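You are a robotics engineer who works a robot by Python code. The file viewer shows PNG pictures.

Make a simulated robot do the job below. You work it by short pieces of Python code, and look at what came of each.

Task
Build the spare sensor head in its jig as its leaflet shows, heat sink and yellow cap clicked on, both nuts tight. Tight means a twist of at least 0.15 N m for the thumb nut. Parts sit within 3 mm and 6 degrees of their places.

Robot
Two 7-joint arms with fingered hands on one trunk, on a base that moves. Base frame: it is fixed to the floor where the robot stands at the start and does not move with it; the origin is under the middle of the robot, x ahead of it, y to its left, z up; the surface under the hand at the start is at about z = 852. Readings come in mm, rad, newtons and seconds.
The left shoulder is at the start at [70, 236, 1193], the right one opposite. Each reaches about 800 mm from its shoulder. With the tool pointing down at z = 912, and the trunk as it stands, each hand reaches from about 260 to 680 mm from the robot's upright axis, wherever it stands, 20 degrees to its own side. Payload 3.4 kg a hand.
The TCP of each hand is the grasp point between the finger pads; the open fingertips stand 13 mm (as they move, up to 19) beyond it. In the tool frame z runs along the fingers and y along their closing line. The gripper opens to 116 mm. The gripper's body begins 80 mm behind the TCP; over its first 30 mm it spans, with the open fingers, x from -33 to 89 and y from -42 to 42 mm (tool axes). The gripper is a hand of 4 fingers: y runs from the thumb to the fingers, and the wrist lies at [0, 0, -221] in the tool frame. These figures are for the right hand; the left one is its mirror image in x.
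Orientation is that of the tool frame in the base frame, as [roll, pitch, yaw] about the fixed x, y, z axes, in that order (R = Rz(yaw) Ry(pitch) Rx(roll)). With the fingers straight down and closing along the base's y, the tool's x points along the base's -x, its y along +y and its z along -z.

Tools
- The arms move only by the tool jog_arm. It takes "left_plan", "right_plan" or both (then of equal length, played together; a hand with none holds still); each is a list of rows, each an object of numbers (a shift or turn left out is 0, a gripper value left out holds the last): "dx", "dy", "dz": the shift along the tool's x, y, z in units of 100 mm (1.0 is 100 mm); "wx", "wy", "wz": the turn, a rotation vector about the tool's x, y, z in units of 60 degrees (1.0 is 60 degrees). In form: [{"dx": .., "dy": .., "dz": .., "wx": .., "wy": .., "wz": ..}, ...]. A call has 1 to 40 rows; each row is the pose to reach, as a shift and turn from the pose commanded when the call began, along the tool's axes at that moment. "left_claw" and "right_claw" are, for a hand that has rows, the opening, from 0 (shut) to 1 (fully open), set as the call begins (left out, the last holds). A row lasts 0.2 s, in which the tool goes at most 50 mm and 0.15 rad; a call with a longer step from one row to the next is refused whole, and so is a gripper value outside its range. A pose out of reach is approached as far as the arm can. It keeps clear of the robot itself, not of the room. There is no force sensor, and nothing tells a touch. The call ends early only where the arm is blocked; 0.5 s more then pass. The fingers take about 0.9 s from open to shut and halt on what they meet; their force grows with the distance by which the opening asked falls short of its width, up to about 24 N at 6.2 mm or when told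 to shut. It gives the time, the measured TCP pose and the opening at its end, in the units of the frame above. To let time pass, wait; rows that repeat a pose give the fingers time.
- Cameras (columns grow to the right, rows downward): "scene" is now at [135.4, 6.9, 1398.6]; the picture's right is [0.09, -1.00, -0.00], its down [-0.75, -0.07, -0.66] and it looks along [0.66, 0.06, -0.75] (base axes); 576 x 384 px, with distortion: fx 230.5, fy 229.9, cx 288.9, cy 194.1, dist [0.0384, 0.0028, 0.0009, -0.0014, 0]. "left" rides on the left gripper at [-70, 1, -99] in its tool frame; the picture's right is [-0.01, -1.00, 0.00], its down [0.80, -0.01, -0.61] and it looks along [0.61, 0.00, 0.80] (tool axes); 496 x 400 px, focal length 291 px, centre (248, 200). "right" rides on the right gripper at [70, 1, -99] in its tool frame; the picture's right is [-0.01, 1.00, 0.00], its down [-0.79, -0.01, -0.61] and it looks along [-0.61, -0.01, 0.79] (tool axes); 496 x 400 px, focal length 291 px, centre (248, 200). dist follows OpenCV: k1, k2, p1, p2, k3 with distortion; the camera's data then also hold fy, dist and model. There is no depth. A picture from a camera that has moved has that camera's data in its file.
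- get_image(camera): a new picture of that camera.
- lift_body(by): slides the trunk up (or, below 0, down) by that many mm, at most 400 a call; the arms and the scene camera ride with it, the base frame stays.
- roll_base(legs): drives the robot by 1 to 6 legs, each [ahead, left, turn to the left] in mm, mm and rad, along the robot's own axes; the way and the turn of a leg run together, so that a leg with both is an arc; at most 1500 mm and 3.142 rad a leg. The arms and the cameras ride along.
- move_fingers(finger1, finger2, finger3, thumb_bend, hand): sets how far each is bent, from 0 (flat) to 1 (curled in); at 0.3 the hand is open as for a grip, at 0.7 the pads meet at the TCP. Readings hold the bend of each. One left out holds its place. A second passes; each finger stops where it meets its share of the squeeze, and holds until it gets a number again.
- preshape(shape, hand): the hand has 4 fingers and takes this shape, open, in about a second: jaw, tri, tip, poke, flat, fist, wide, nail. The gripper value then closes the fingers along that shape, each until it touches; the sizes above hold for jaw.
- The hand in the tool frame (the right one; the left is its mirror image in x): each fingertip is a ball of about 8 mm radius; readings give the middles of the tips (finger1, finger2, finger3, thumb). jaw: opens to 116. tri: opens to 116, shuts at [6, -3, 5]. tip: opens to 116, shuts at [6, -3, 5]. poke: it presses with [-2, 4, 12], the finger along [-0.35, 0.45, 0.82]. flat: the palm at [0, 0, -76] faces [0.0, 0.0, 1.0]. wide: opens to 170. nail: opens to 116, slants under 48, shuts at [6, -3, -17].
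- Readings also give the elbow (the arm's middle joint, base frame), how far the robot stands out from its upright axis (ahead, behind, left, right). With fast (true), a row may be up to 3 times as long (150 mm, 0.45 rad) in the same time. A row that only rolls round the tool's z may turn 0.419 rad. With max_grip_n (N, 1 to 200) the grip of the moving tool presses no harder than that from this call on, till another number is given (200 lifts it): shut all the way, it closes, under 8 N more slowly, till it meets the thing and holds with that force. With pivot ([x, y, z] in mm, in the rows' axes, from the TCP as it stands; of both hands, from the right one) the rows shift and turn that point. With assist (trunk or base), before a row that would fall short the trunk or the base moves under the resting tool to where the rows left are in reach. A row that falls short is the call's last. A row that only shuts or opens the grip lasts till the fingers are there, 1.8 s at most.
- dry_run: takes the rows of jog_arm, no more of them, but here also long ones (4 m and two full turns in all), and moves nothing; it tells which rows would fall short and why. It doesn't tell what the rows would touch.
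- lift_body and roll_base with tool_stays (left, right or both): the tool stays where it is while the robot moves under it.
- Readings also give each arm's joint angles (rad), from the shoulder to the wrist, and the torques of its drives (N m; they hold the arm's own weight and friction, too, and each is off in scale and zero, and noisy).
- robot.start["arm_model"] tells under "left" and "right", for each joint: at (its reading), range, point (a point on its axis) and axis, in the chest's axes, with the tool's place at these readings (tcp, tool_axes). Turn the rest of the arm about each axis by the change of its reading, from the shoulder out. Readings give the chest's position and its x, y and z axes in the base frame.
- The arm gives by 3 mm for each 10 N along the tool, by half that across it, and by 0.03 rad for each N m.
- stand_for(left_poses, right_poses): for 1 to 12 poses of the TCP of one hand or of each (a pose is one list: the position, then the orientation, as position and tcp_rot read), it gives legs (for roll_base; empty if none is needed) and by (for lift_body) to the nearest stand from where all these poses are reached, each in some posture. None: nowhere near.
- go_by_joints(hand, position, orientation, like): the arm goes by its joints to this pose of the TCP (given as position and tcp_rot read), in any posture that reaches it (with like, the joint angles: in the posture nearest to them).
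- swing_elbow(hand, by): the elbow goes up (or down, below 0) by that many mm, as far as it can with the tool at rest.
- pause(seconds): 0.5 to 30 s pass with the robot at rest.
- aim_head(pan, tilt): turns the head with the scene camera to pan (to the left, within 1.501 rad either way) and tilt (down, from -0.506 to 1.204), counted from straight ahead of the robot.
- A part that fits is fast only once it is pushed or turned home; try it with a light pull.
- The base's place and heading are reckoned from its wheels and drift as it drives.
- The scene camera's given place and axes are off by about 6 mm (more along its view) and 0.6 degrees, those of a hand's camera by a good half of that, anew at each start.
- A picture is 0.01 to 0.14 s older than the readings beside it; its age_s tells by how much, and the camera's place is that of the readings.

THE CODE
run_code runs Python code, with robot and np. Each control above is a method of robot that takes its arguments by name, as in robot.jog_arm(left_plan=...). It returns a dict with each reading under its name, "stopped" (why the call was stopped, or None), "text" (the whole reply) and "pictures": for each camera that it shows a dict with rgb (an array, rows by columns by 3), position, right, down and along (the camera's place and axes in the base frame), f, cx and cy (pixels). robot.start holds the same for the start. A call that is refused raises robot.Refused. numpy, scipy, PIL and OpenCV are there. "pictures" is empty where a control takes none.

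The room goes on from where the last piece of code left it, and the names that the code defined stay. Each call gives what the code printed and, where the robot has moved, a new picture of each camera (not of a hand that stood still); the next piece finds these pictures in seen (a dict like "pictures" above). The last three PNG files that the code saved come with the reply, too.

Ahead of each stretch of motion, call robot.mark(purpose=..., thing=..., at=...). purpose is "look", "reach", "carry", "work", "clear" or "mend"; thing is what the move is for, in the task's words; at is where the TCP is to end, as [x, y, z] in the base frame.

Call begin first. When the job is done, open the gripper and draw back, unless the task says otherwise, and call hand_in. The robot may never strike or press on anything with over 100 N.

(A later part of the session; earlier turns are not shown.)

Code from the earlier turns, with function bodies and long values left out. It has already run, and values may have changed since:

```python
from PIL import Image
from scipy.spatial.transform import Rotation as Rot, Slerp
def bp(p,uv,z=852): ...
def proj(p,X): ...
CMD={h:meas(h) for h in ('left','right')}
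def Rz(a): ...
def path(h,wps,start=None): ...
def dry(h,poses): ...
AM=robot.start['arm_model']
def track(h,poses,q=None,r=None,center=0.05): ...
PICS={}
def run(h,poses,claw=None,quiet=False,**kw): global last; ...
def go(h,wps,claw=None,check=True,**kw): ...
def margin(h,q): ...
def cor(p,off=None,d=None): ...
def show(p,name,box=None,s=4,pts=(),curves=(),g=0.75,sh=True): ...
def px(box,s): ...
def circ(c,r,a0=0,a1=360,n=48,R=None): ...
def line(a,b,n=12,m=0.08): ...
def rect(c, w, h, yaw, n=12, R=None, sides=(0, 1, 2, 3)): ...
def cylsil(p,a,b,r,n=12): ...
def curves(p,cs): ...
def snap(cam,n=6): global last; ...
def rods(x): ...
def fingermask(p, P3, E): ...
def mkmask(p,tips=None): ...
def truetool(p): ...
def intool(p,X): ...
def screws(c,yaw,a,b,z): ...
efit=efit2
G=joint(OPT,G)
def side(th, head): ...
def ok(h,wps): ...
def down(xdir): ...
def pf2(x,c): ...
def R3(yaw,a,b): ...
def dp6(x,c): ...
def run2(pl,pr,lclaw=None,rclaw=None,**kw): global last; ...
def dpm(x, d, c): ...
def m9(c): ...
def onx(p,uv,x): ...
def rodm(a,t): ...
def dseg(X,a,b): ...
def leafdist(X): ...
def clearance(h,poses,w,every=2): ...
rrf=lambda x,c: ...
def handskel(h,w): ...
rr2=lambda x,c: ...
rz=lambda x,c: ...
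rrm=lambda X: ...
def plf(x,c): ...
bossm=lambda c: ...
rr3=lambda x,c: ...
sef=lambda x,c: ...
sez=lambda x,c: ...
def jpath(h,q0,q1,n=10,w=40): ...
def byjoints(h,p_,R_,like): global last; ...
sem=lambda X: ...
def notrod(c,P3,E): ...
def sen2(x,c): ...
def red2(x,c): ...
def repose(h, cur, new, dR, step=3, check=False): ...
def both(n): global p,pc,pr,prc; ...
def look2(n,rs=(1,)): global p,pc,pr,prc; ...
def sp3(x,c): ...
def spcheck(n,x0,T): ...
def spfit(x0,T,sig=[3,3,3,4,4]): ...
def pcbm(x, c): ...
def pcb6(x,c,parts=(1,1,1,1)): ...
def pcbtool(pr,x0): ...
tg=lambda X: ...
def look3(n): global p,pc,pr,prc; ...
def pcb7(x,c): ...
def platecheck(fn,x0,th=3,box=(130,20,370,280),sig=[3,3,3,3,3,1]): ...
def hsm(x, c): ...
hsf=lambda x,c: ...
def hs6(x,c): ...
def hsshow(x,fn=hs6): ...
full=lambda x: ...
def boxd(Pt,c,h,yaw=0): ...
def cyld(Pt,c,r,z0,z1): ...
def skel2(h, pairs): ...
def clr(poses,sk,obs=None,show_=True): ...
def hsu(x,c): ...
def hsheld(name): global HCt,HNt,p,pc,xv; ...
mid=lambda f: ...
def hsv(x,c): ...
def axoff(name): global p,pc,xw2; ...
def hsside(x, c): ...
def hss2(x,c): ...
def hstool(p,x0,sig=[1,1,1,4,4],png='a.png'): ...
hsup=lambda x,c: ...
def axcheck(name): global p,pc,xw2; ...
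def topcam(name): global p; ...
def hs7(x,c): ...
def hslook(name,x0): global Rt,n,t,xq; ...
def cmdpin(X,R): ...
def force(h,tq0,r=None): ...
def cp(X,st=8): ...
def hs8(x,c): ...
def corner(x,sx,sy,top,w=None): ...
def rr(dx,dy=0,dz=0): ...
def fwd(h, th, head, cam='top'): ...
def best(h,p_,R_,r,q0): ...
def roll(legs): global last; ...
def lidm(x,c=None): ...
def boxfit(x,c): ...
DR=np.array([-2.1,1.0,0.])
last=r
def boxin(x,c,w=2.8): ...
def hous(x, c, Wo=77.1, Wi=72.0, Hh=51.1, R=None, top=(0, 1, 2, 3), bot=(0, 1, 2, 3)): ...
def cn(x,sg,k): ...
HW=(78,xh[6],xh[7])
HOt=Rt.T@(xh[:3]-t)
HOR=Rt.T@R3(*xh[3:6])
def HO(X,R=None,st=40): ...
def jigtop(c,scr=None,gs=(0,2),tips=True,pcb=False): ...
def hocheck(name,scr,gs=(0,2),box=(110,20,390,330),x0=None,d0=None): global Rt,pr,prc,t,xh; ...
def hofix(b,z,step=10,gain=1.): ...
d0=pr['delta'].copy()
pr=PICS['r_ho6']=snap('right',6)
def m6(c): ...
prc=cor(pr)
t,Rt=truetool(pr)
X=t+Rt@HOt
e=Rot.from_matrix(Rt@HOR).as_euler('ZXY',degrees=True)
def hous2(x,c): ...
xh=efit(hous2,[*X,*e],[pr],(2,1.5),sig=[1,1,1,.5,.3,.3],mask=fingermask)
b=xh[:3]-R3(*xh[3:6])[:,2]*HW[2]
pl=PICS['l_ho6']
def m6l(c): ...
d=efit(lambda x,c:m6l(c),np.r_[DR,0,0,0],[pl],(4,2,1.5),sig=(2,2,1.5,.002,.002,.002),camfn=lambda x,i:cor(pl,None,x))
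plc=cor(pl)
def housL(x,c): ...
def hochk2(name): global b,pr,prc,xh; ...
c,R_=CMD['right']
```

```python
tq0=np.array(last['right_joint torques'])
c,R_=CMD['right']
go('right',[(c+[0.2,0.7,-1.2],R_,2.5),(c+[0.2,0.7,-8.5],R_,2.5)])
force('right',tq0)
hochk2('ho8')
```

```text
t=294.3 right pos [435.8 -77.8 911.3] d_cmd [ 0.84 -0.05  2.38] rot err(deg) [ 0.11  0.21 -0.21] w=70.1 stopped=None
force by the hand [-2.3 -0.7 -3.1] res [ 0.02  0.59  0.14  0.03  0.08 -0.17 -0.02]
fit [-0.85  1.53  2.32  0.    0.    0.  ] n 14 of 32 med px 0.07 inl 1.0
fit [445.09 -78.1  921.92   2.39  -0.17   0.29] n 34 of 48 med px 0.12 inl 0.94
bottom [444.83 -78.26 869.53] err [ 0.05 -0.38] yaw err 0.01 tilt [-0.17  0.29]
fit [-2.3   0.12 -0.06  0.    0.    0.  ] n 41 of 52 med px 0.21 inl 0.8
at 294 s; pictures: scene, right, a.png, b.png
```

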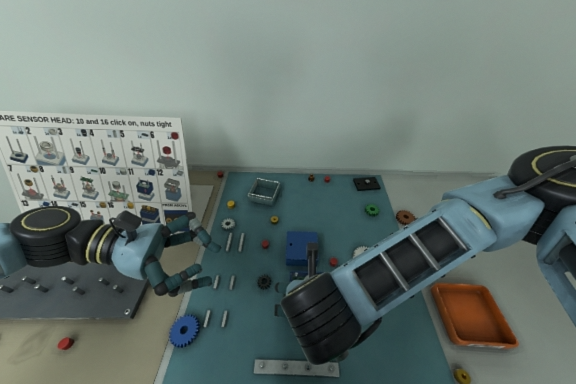

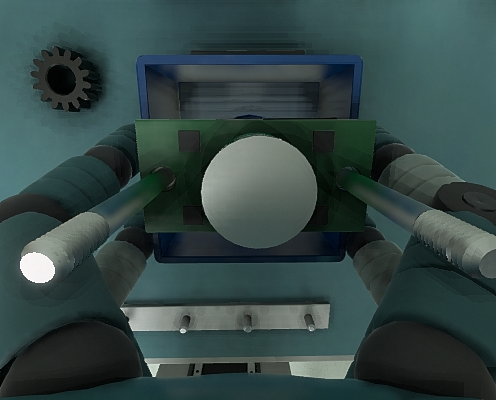

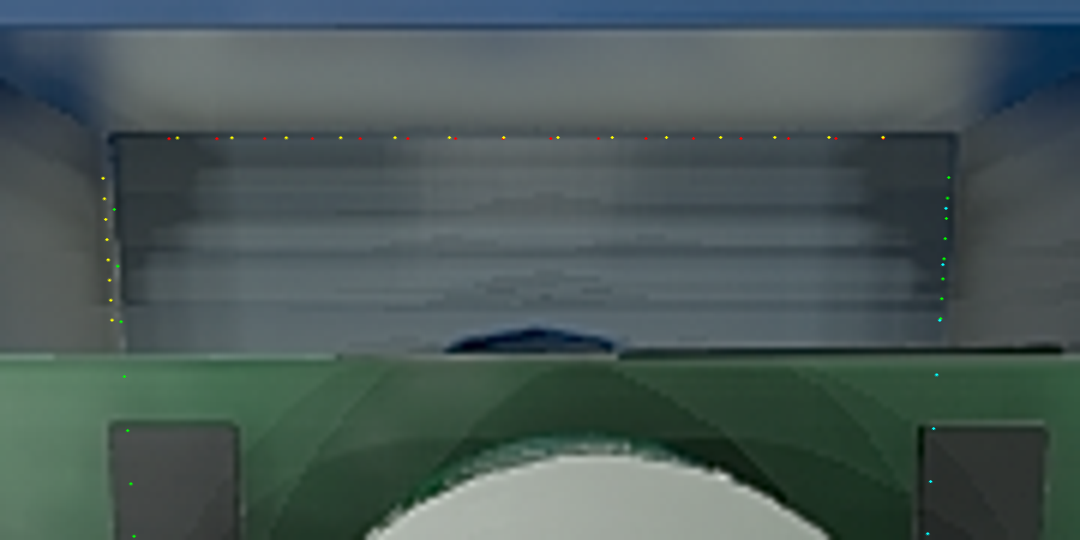

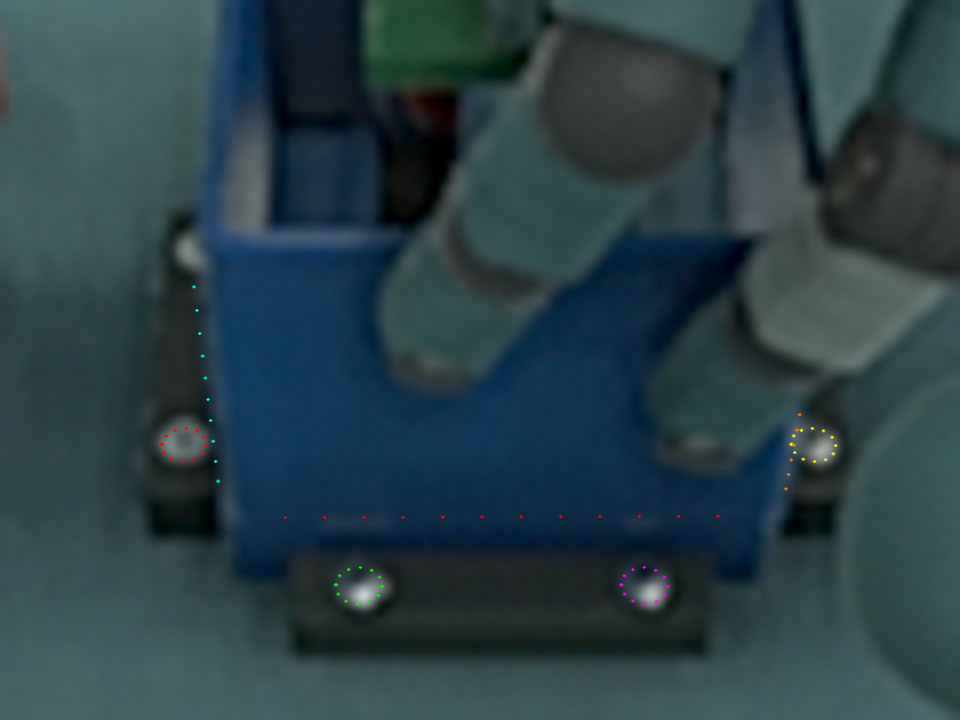

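```python
for k in('leaf1','leaf2'):
    print(k,PICS[k]['cam'],PICS[k]['rgb'].shape,PICS[k]['position'])
show(PICS['leaf2'],'a.png',None,3)
show(PICS['leaf1'],'b.png',None,3)
qs=PICS['s10']=snap('scene',12)
a=show(qs,None,(235,170,295,215),14);b_=show(qs,None,(130,165,195,225),10)
im=np.zeros((max(a.shape[0],b_.shape[0]),a.shape[1]+b_.shape[1],3),np.uint8);im[:a.shape[0],:a.shape[1]]=a;im[:b_.shape[0],a.shape[1]:]=b_;Image.fromarray(im).save('c.png')
```

```text
leaf1 left (400, 496, 3) [ 487.4  336.2 1114.1]
leaf2 left (400, 496, 3) [ 475.1  543.7 1114.6]
at 294 s; pictures: a.png, b.png, c.png
```

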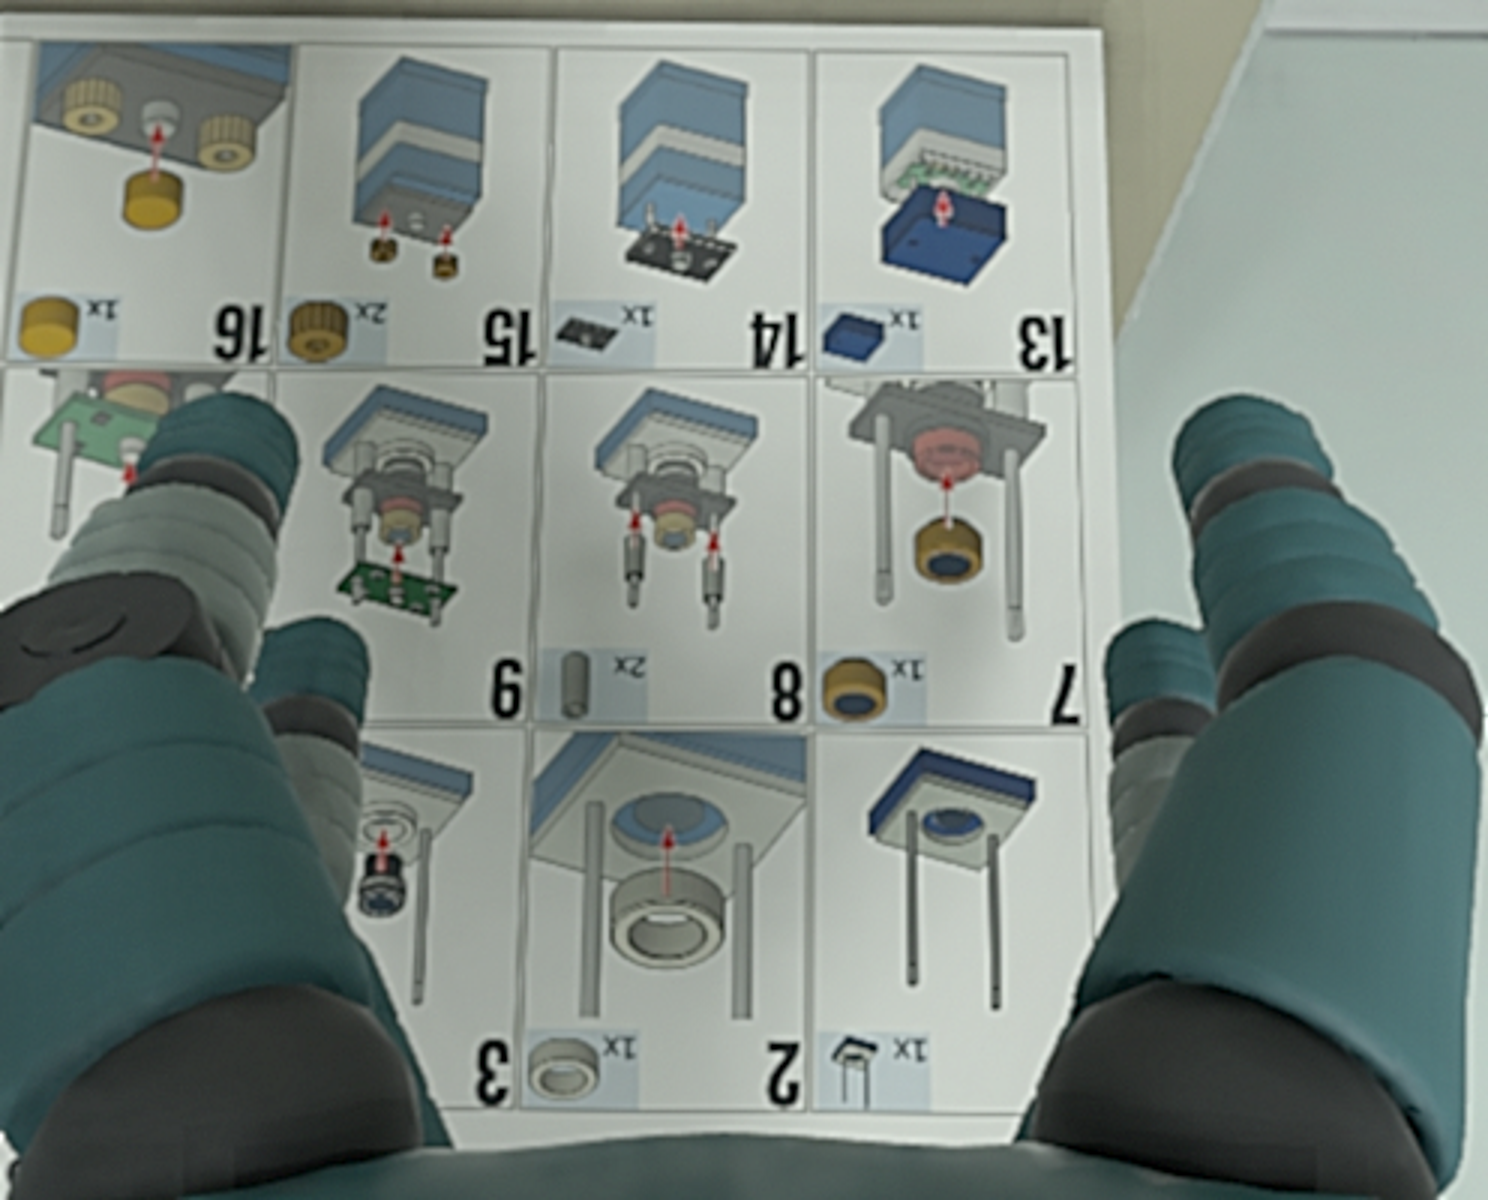

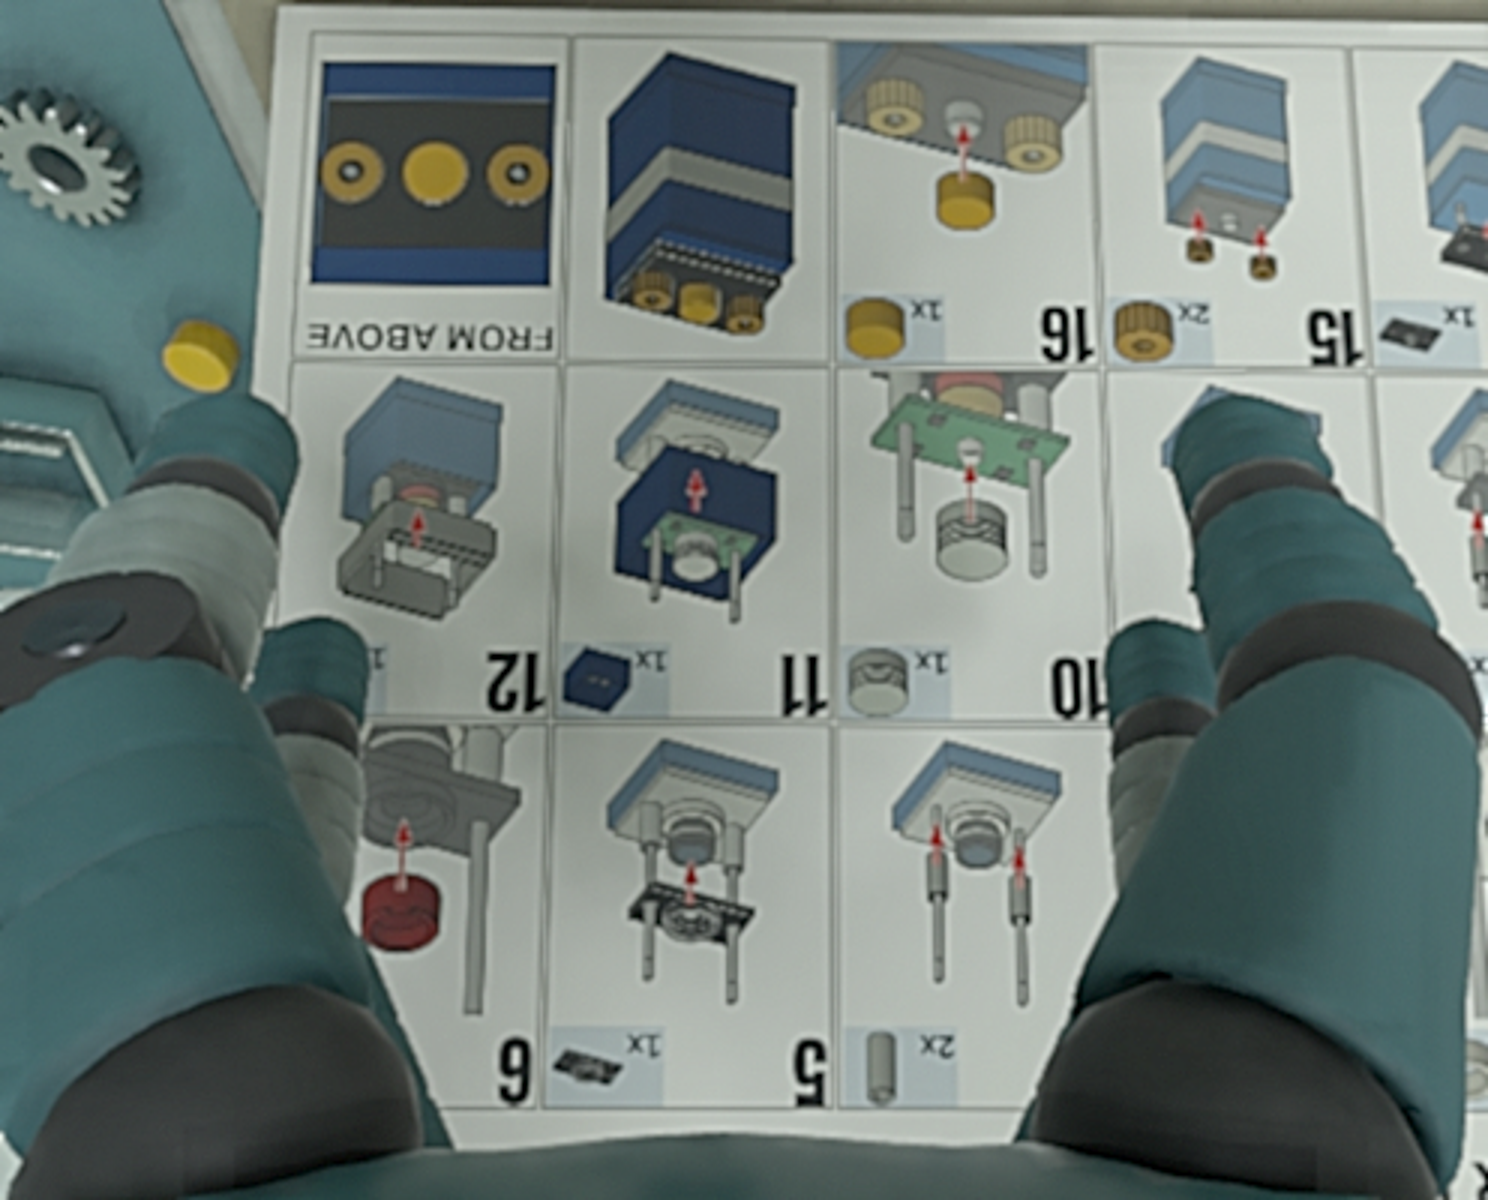

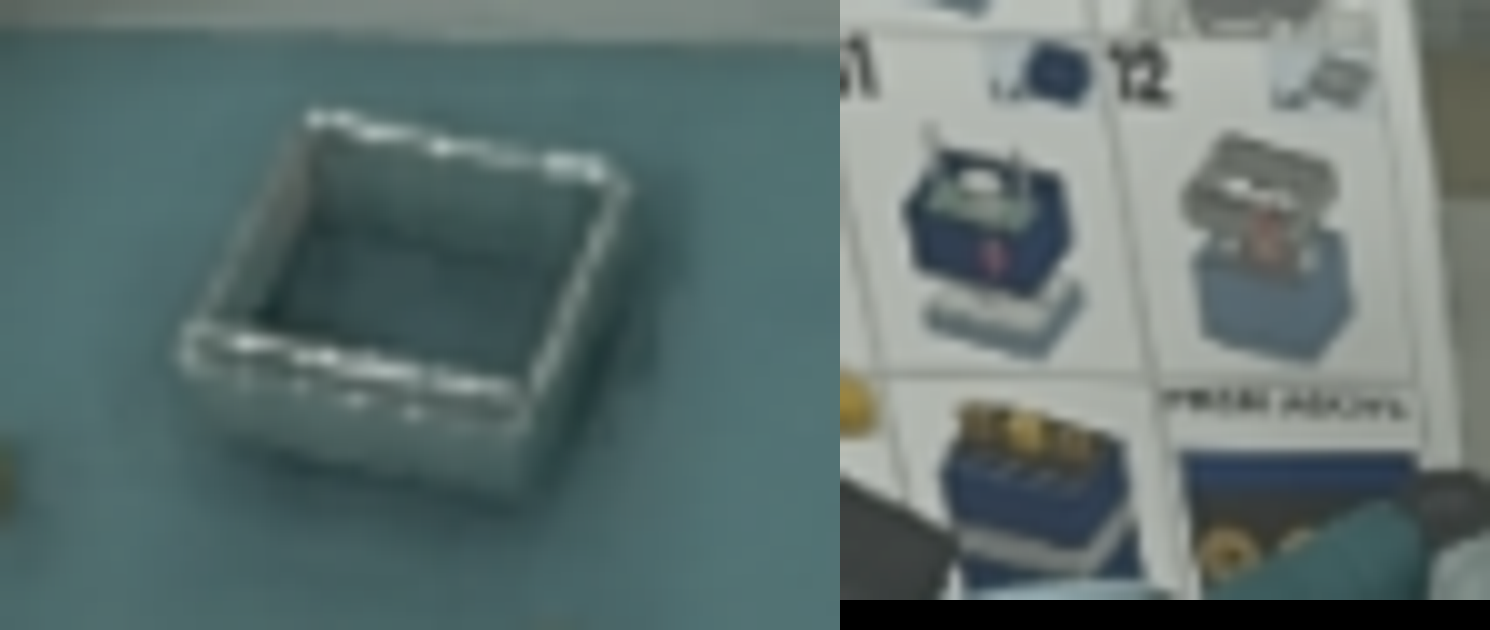

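```python
c,R_=CMD['right']
RW=down(1.9-90);W=np.array([572,-205,995.])
wr=[(c,R_),(c+[0,0,50],R_,25),(c+[8,0,122],R_,40),(np.array([500,-130,1035.]),None,45),(W,RW,45,.14)]
Rmid=Rot.from_matrix(R_)*Rot.from_rotvec(Rot.from_matrix(R_.T@RW).as_rotvec()*.5)
wr[3]=(wr[3][0],Rmid.as_matrix(),45,.14)
print(ok('right',wr),len(path('right',wr)))
qr,w=track('right',path('right',wr));print(qr,w,margin('right',qr))
# lid pick and place from there
for Rl in (RW,down(1.9)):
    for X in([566,-61.7,872],[447,-79,1040],[447,-79,965]):
        print(best('right',np.array(X,float),Rl,last,qr))
print(np.array(AM['right']['range']).T)
RF=side(0,-90-11.2)
XFc=np.array([755.4,61.6,868])-DR
wl=[(np.array([560,70,1015.]),side(30,-95),45,.14),(XFc+[-8,0,85],RF,45,.14)]
print(ok('left',wl),len(path('left',wl)))
ql_,w=track('left',path('left',wl));print(ql_,w,margin('left',ql_))
print(ok('left',wl+[(XFc,RF)]))
RP=side(0,G[2]-90)
w2=wl+[(XFc,RF,60),(XFc+[-40,0,120],RF,60),(np.array([447,-79,1030.]),RP,70),(np.array([447,-79,936.]),RP,60)]
print(ok('left',w2));ql2,w=track('left',path('left',w2));print(ql2,w,margin('left',ql2))
print(np.array(AM['left']['range']).T)
```

```text
OK 17
[ 1.87  0.78 -1.83  1.95 -1.39  1.45  1.1 ] 1.6685187592441868e-12 0.5531685530231931
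([1.5, 0.29, -1.79, 1.64, -1.65, 1.34, 1.34], np.float64(0.0), np.float64(0.67))
([2.02, 0.43, -1.7, 2.15, -1.19, 1.4, 1.62], np.float64(0.0), np.float64(0.37))
([1.81, 0.41, -1.78, 2.18, -1.45, 1.36, 1.7], np.float64(0.0), np.float64(0.34))
([1.5, 0.29, -1.79, 1.64, -1.66, 1.34, -0.23], np.float64(0.0), np.float64(0.67))
([2.0, 0.43, -1.68, 2.15, -1.2, 1.42, 0.06], np.float64(0.0), np.float64(0.37))
([1.79, 0.41, -1.76, 2.18, -1.46, 1.37, 0.13], np.float64(0.0), np.float64(0.34))
[[-1.15 -0.4  -2.57  0.03 -2.86 -2.01 -3.  ]
 [ 2.97  2.57  2.57  2.51  2.86  2.01  3.  ]]
OK 11
[ 1.52  0.22 -1.53  0.82  1.52 -1.56  0.41] 9.291708706353285e-13 0.44392453970545764
OK
left hand would fall short: row 21, 22, 23 (row 21: the arm would meet the other arm; short by 33.0 mm and 0.0
[ 1.72  0.24 -1.79  2.04  1.62 -1.35  1.82] 9.291708706353285e-13 0.46930404819758564
[[-1.15 -0.4  -2.57  0.03 -2.86 -2.01 -3.  ]
 [ 2.97  2.57  2.57  2.51  2.86  2.01  3.  ]]
at 294 s; pictures: scene
```

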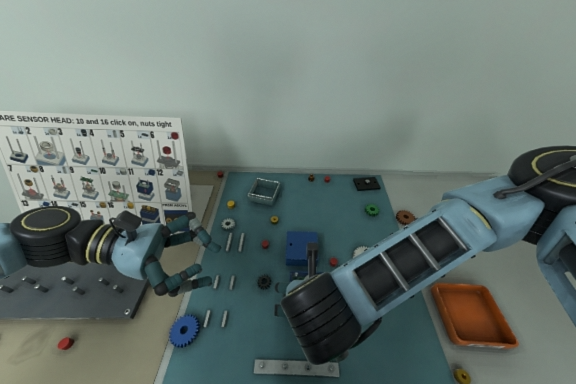

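```python
c,R_=CMD['right']
RW=down(1.9);W=np.array([580,-190,985.])
Rmid=(Rot.from_matrix(R_)*Rot.from_rotvec(Rot.from_matrix(R_.T@RW).as_rotvec()*.5)).as_matrix()
robot.mark(purpose='clear',thing='blue housing',at=W.tolist())
ps=[(c,R_)]*2+path('right',[(c+[0,0,45],R_,22),(c+[8,0,122],R_,40),(np.array([505,-125,1035.]),Rmid,45),(W,RW,45,.14)])
print(dry('right',ps).split('\n')[0])
run('right',ps,claw=0.85,max_grip_n=16)
q=PICS['r_fr0']=snap('right',6);show(q,'a.png',None,2)
ql=PICS['l_fr0']=snap('left',6);show(ql,'b.png',(150,20,370,240),4)
```

```text
every row is in reach
t=298.3 right pos [ 580.2 -190.1  988.4] d_cmd [ 0.2 -0.1  3.4] rot err(deg) [-0.21  0.22  0.11] w=98.5 stopped=None
at 298 s; pictures: scene, right, a.png, b.png
```

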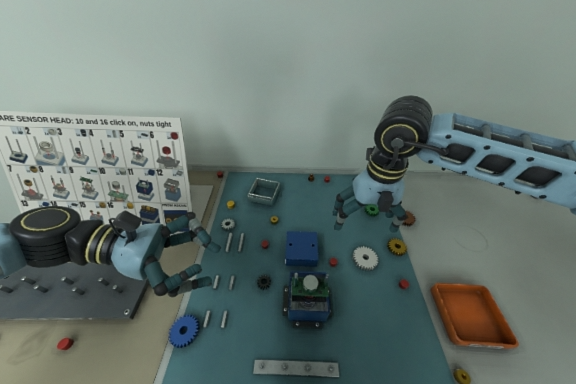

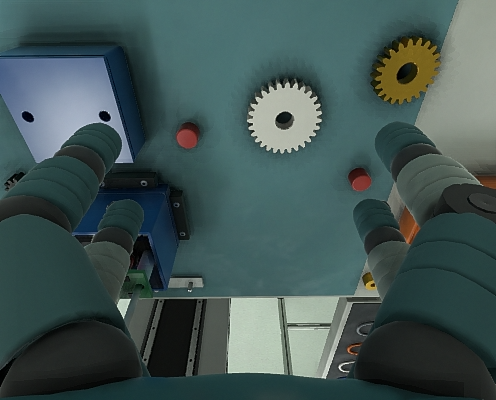

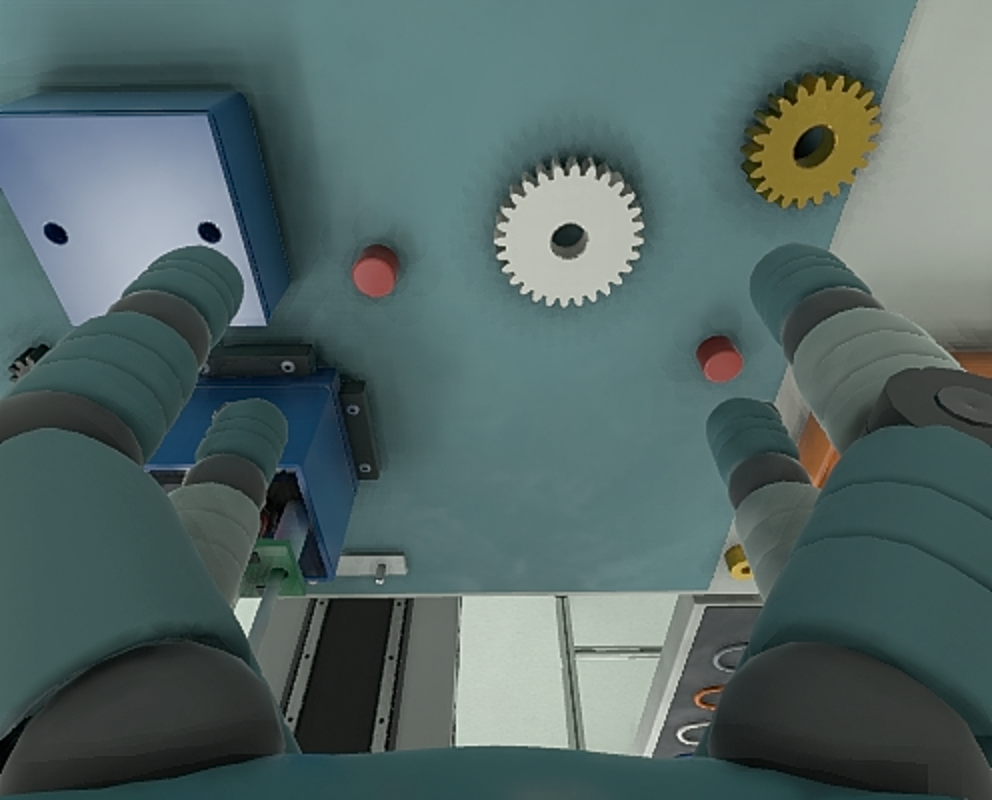

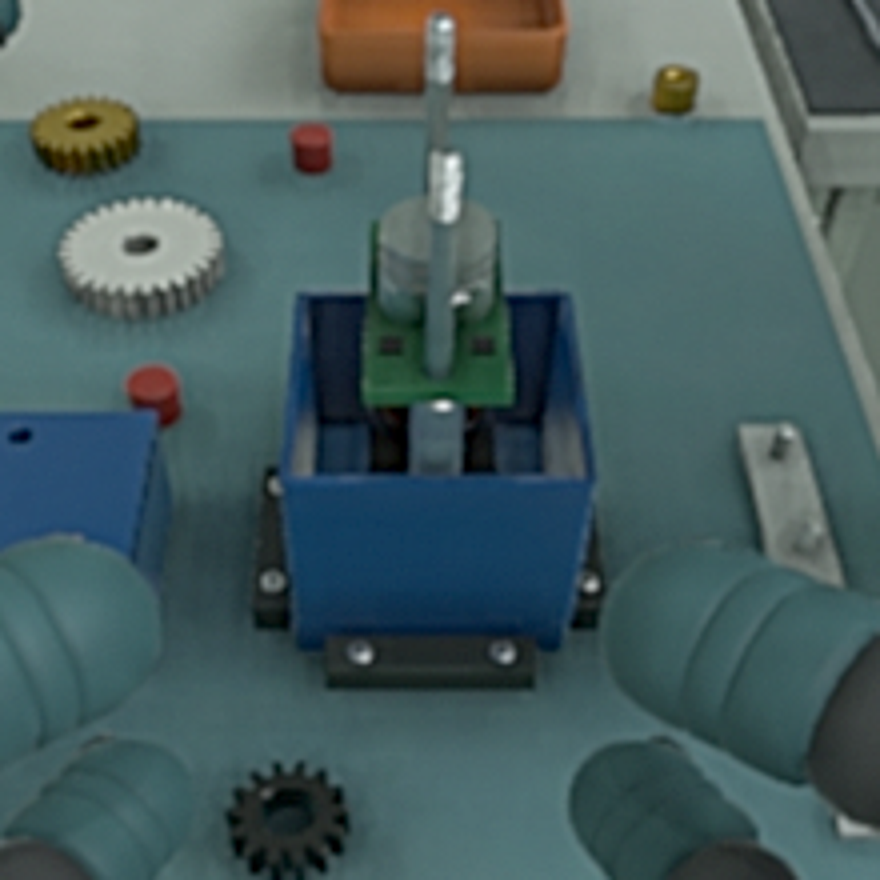

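```python
pl=PICS['l_fr0'];pl['key']='L';mkmask(pl)
def m7l(c):
    o=m6l(c);rq=rods([G[0],G[1],G[2],G[6]])
    o+=[(k,0) for k in cylsil(c,rq[0]+[0,0,950],rq[0]+[0,0,978],G[7],10)]
    return o
pl['delta']=efit(lambda x,c:m7l(c),np.r_[DR,0,0,0],[pl],(4,2,1.5),sig=(2,2,1.5,.002,.002,.002),camfn=lambda x,i:cor(pl,None,x));plc=cor(pl)
def hrim(x,c):
    c0=np.array([x[0],x[1],x[2]]);rs=rect(c0,x[4],x[4],x[3],14);Rg=Rz(x[3]);hw=x[4]/2
    return [(rs[0],(-1,-1,1)),(rs[2],(-1,-1,1)),(rs[3][:3],(-1,-1,1)),(rs[3][-3:],(-1,-1,1)),(line(c0+Rg@[hw,hw,-4],c0+Rg@[hw,hw,-25],6),(-1,-1,1)),(line(c0+Rg@[-hw,hw,-25],c0+Rg@[-hw,hw,-4],6),(-1,-1,1))]
xr=efit(hrim,[G[0],G[1],921.5,G[2],77.5],[pl],(2,1.5),sig=[1,.3,3,.3,1])
show(plc,'a.png',(195,80,315,200),8,curves=curves(plc,m7l(plc)+hrim(xr,plc)+[(rect(xr[:3],xr[4],xr[4],xr[3],14)[1],1)]))
XFc=np.array([755.4,61.6,868])-DR
robot.mark(purpose='reach',thing='metal frame',at=XFc.tolist())
last=robot.preshape(shape='jaw',hand='left')
wl=[(np.array([560,70,1015.]),side(30,-95),45,.14),(XFc+[-3,-3,75],RF,45,.14)]
go('left',wl,claw=0.92)
print(last['left_joint angles'],last['left_elbow'],last['chest position'])
pl=PICS['l_fr1']=snap('left',8);show(pl,'b.png',None,2)
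```

```text
fit [-1.75  0.46  0.2   0.    0.   -0.  ] n 66 of 72 med px 0.21 inl 0.88
fit [444.47 -77.95 924.54   2.47  75.8 ] n 40 of 46 med px 0.16 inl 0.95
t=302.0 left pos [752.4  57.  945.3] d_cmd [-2.1 -0.6  2.3] rot err(deg) [-0.02 -0.09 -0.08] w=105.7 stopped=None
[1.438, 0.227, -1.367, 0.859, 1.358, -1.611, 0.415] [483.4, 209.3, 1162.1] [145.5, -59.5, 1190.8]
at 302 s; pictures: scene, left, a.png, b.png
```

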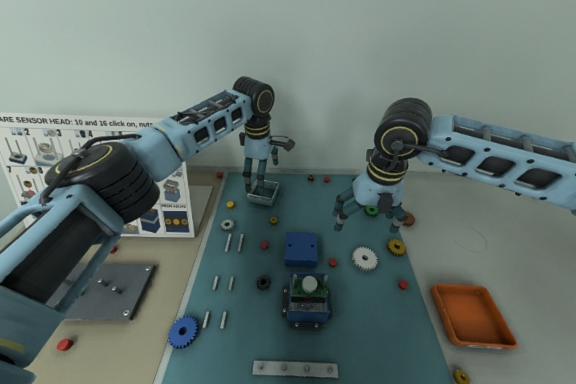

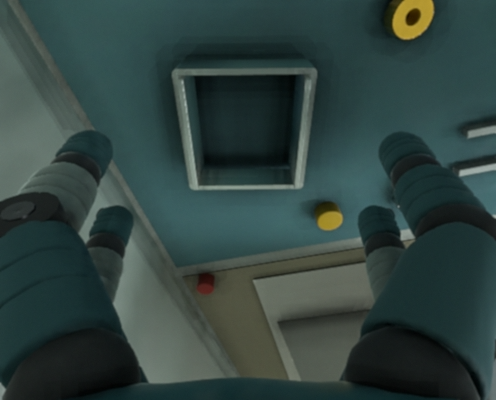

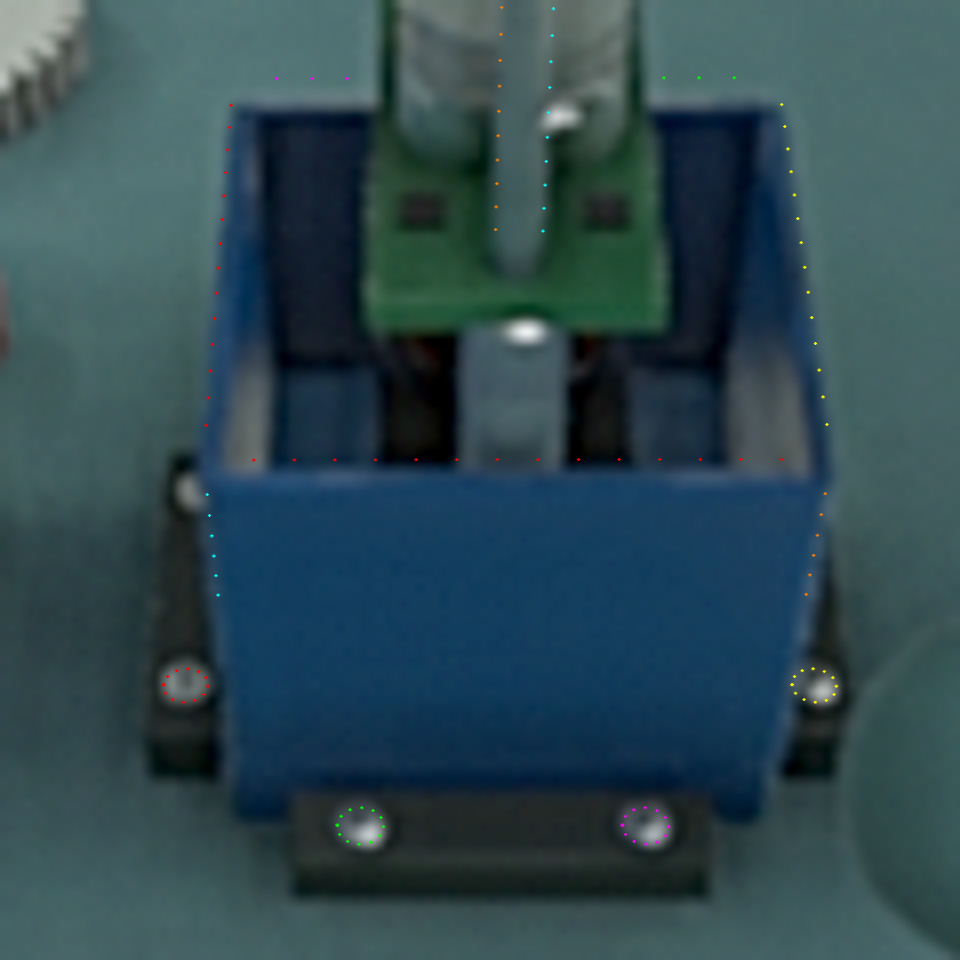

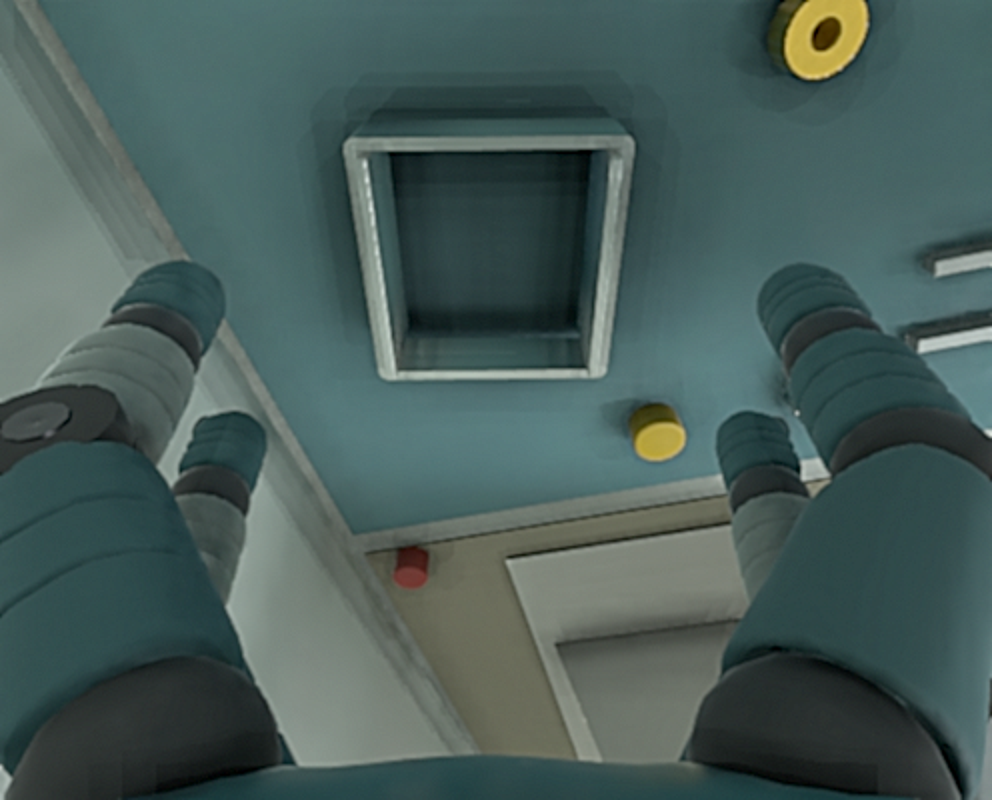

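```python
pl0=PICS['l_fr0'];plc0=cor(pl0)
xr=efit(hrim,[G[0],G[1],921.3,G[2],77.3],[pl0],(2,1.5),sig=[1,.2,1,.3,1])
pl=PICS['l_fr1'];pl['key']='L';mkmask(pl);pl['delta']=np.r_[DR,0,0,0];plc=cor(pl)
show(plc,'a.png',(160,35,330,205),6)
for uv in[(176,267),(10,20),(93,129),(235,375),(20,0),(183,275)]:
    print(uv,bp(plc,uv,852.6))
```

```text
fit [444.45 -77.97 923.66   2.45  76.02] n 40 of 46 med px 0.18 inl 0.98
(176, 267) [849.49 198.61 852.6 ]
(10, 20) [868.73 -20.83 852.6 ]
(93, 129) [856.15  47.91 852.6 ]
(235, 375) [847.   454.23 852.6 ]
(20, 0) [857.08 -27.97 852.6 ]
(183, 275) [846.71 211.93 852.6 ]
at 302 s; pictures: a.png
```

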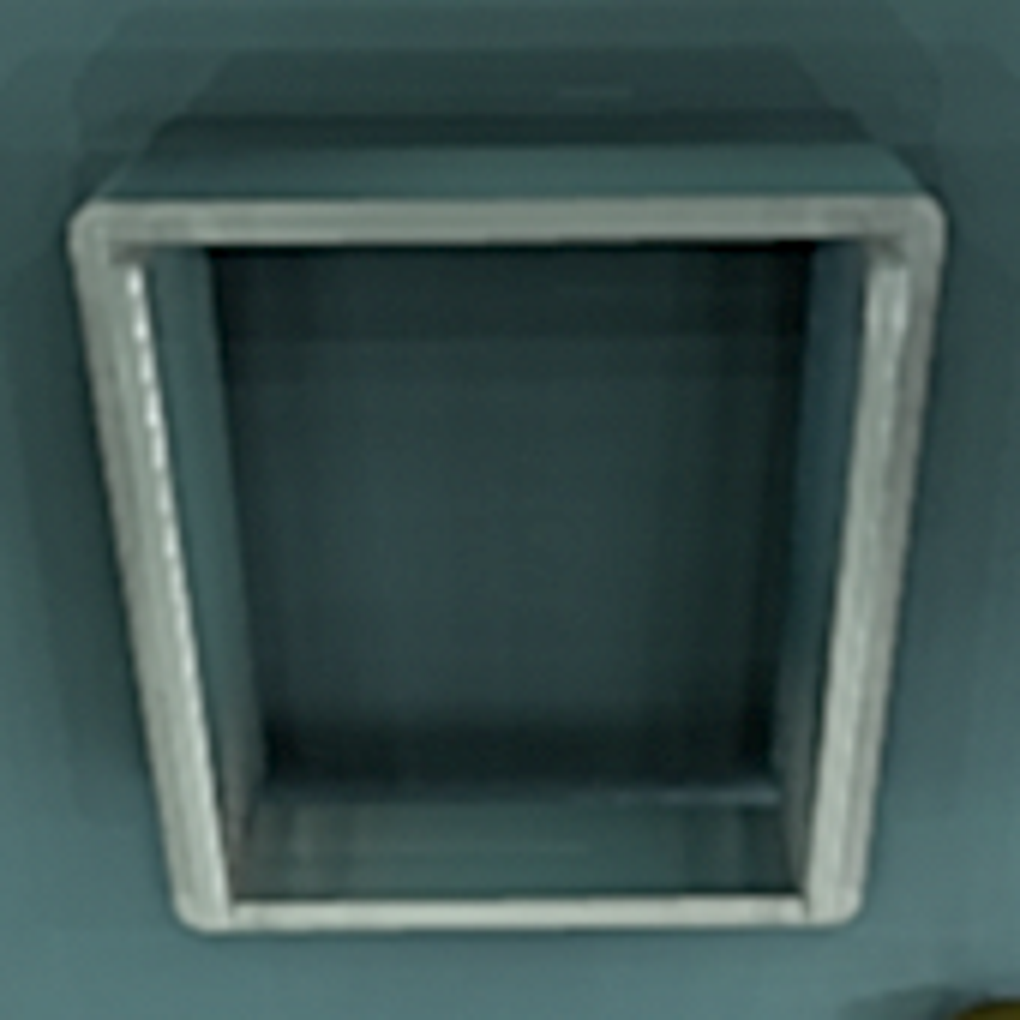

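```python
def frm(x,c,Wo=77.3):  # x: top centre(3), yaw, a, b
    R_=R3(x[3],x[4],x[5]);c0=np.array(x[:3]);return [(k,1) for k in rect(c0,Wo,Wo,0,14,R_)]
for Wo in(76.5,77.3,78):
    xf=efit(lambda x,c:frm(x,c,Wo),[755.4,61.6,876,-11.2,0,0],[pl],(5,3,1.5),sig=[9,9,9,3,.2,.2])
xf=efit(lambda x,c:frm(x,c,77.3),[755.4,61.6,876,-11.2,0,0],[pl],(5,3,1.5),sig=[9,9,9,3,.2,.2])
cv=curves(plc,frm(xf,plc))
cv+=[proj(plc,k) for k in rect([xf[0],xf[1],852.6],77.3,77.3,xf[3],14)[3:4]]+[proj(plc,k) for k in rect([xf[0],xf[1],852.6],72.2,72.2,xf[3],14)[:3]]
show(plc,'a.png',(160,35,330,205),6,curves=cv)
qs=PICS['s10'];qs['delta']=np.r_[DR,0,0,0];qsc=cor(qs)
cv=[proj(qsc,k) for k in rect(xf[:3],77.3,77.3,xf[3],8)]+[proj(qsc,k) for k in rect([xf[0],xf[1],852.6],77.3,77.3,xf[3],8)]
show(qsc,'b.png',(235,170,295,215),16,curves=cv)
```

```text
fit [755.    59.5  882.79 -10.72   0.    -0.01] n 28 of 56 med px 0.05 inl 0.93
fit [755.15  60.27 881.1  -10.71   0.    -0.01] n 28 of 56 med px 0.05 inl 0.93
fit [753.19  61.31 879.7  -10.75  -0.01  -0.08] n 42 of 56 med px 0.07 inl 0.98
fit [755.15  60.27 881.1  -10.71   0.    -0.01] n 28 of 56 med px 0.05 inl 0.93
at 302 s; pictures: a.png, b.png
```

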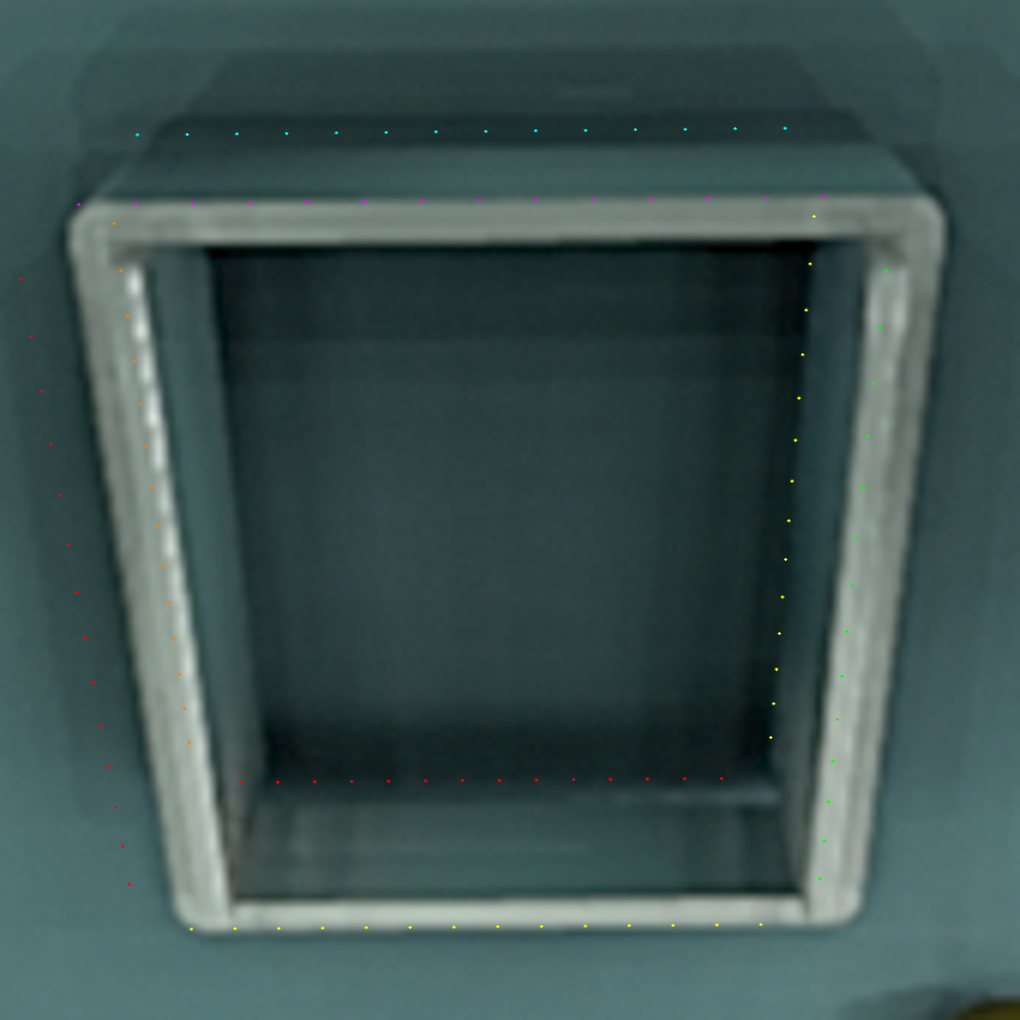

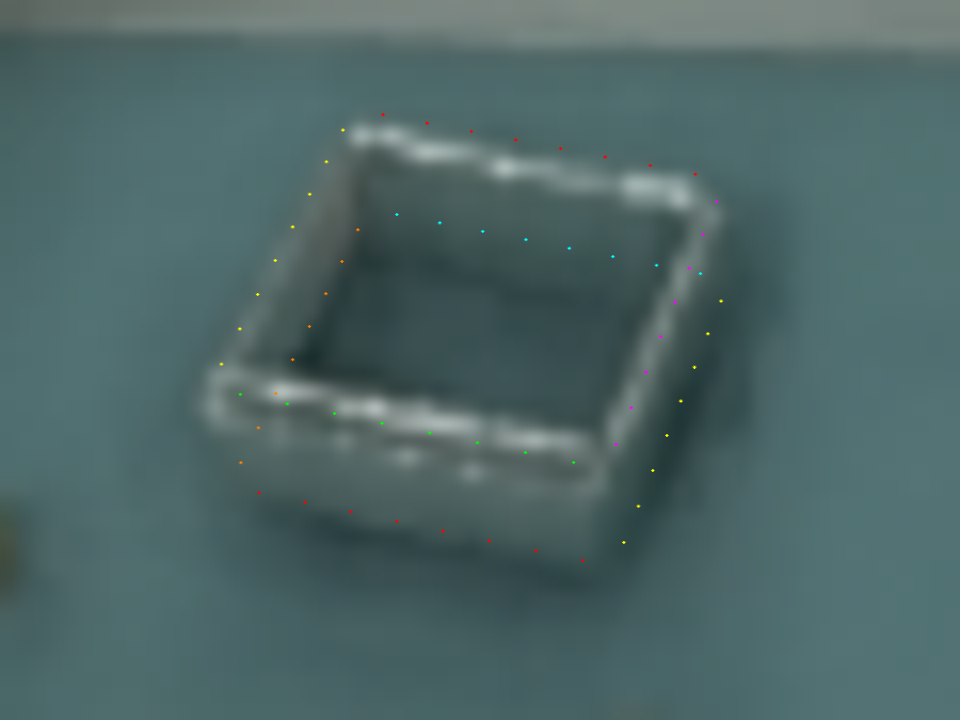

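```python
for Wo in(76.5,78,77.3):
    xf=efit(lambda x,c:frm(x,c,Wo),[750.7,60.3,881,-10.7,0,0],[pl],(4,2,1.5),sig=[9,9,9,3,.2,.2])
cv=curves(plc,frm(xf,plc))
cv+=[proj(plc,k) for k in rect([xf[0],xf[1],857],77.3,77.3,xf[3],14)[3:4]]+[proj(plc,k) for k in rect([xf[0],xf[1],857],72.2,72.2,xf[3],14)[1:2]]+[proj(plc,k) for k in rect([xf[0],xf[1],852.6],67.2,72.2,xf[3],14)[0:3:2]]
show(plc,'a.png',(160,35,330,205),6,curves=cv)
f=px((160,35),6)
Rf=Rz(xf[3])
for nm,uv,z in[('inner foot L',(232,480),852.6),('inner foot R',(797,480),852.6),('tongue in L',(176,520),885),('tongue in R',(845,520),885),('far foot',(520,798),852.6),('far foot',(520,798),857),('near foot',(520,117),852.6),('near foot',(520,144),857),('near inner',(520,243),881),('far inner',(520,900),881),('tongue end',(885,262),885)]:
    print(nm,(Rf.T@(bp(plc,f(*uv),z)-xf[:3])).round(1))
```

```text
fit [750.23  60.5  882.54 -10.74   0.15  -0.02] n 56 of 56 med px 0.05 inl 1.0
fit [750.55  61.93 879.38 -10.74   0.15  -0.02] n 56 of 56 med px 0.05 inl 1.0
fit [750.4   61.26 880.85 -10.74   0.15  -0.02] n 56 of 56 med px 0.05 inl 1.0
inner foot L [ 31.9  -3.1 -28.3]
inner foot R [-31.8  -2.6 -28.3]
tongue in L [ 31.8 -11.6   4.1]
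tongue in R [-31.7 -11.    4.1]
far foot [ -0.1  38.6 -28.3]
far foot [ -0.1  36.  -23.9]
near foot [ -1.1 -40.  -28.3]
near foot [ -1.1 -38.4 -23.9]
near inner [ -1.2 -35.2   0.1]
far inner [-0.3 35.   0.1]
tongue end [-32.9 -34.3   4.1]
at 302 s; pictures: a.png
```

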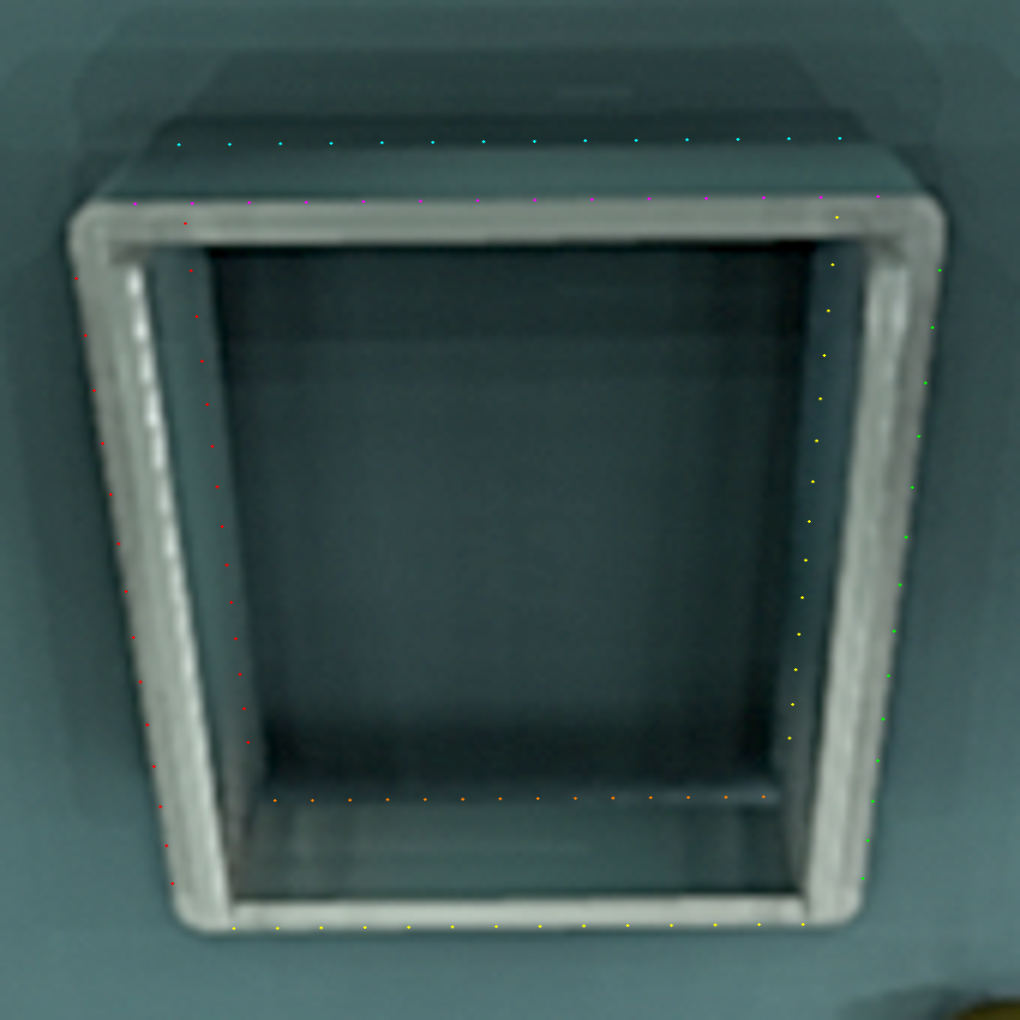

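```python
t,Rt=truetool(pl);print(t,Rot.from_matrix(Rt@RF.T).as_rotvec()*57.3)
RF2=side(0,-90+xf[3]);dR=RF2@Rt.T
c,R_=CMD['left'];tgt=np.array([xf[0],xf[1],873.])
p1=c+(tgt-t);print(p1)
go('left',[(p1+[0,0,30],dR@R_,25),(p1,dR@R_,15)])
pl=PICS['l_fr2']=snap('left',6);pl['key']='L';mkmask(pl);pl['delta']=np.r_[DR,0,0,0];plc=cor(pl)
xf2=efit(lambda x,c:frm(x,c,77.3),xf,[pl],(8,4,2,1.5),sig=[9,9,9,3,.3,.3],mask=fingermask)
print(intool(pl,xf2[:3]))
show(plc,'a.png',None,2,curves=curves(plc,frm(xf2,plc)))
```

```text
[749.45  58.92 945.44] [-0.08 -0.23 -0.25]
[755.45  59.94 870.56]
t=303.4 left pos [753.6  58.9 874.1] d_cmd [-1.85 -1.04  3.54] rot err(deg) [-0.05 -0.39 -0.32] w=105.7 stopped=None
fit [750.9   60.22 880.29 -10.69   0.22   0.02] n 56 of 56 med px 0.05 inl 1.0
[-1.16 -2.2  -7.35]
at 303 s; pictures: scene, left, a.png
```

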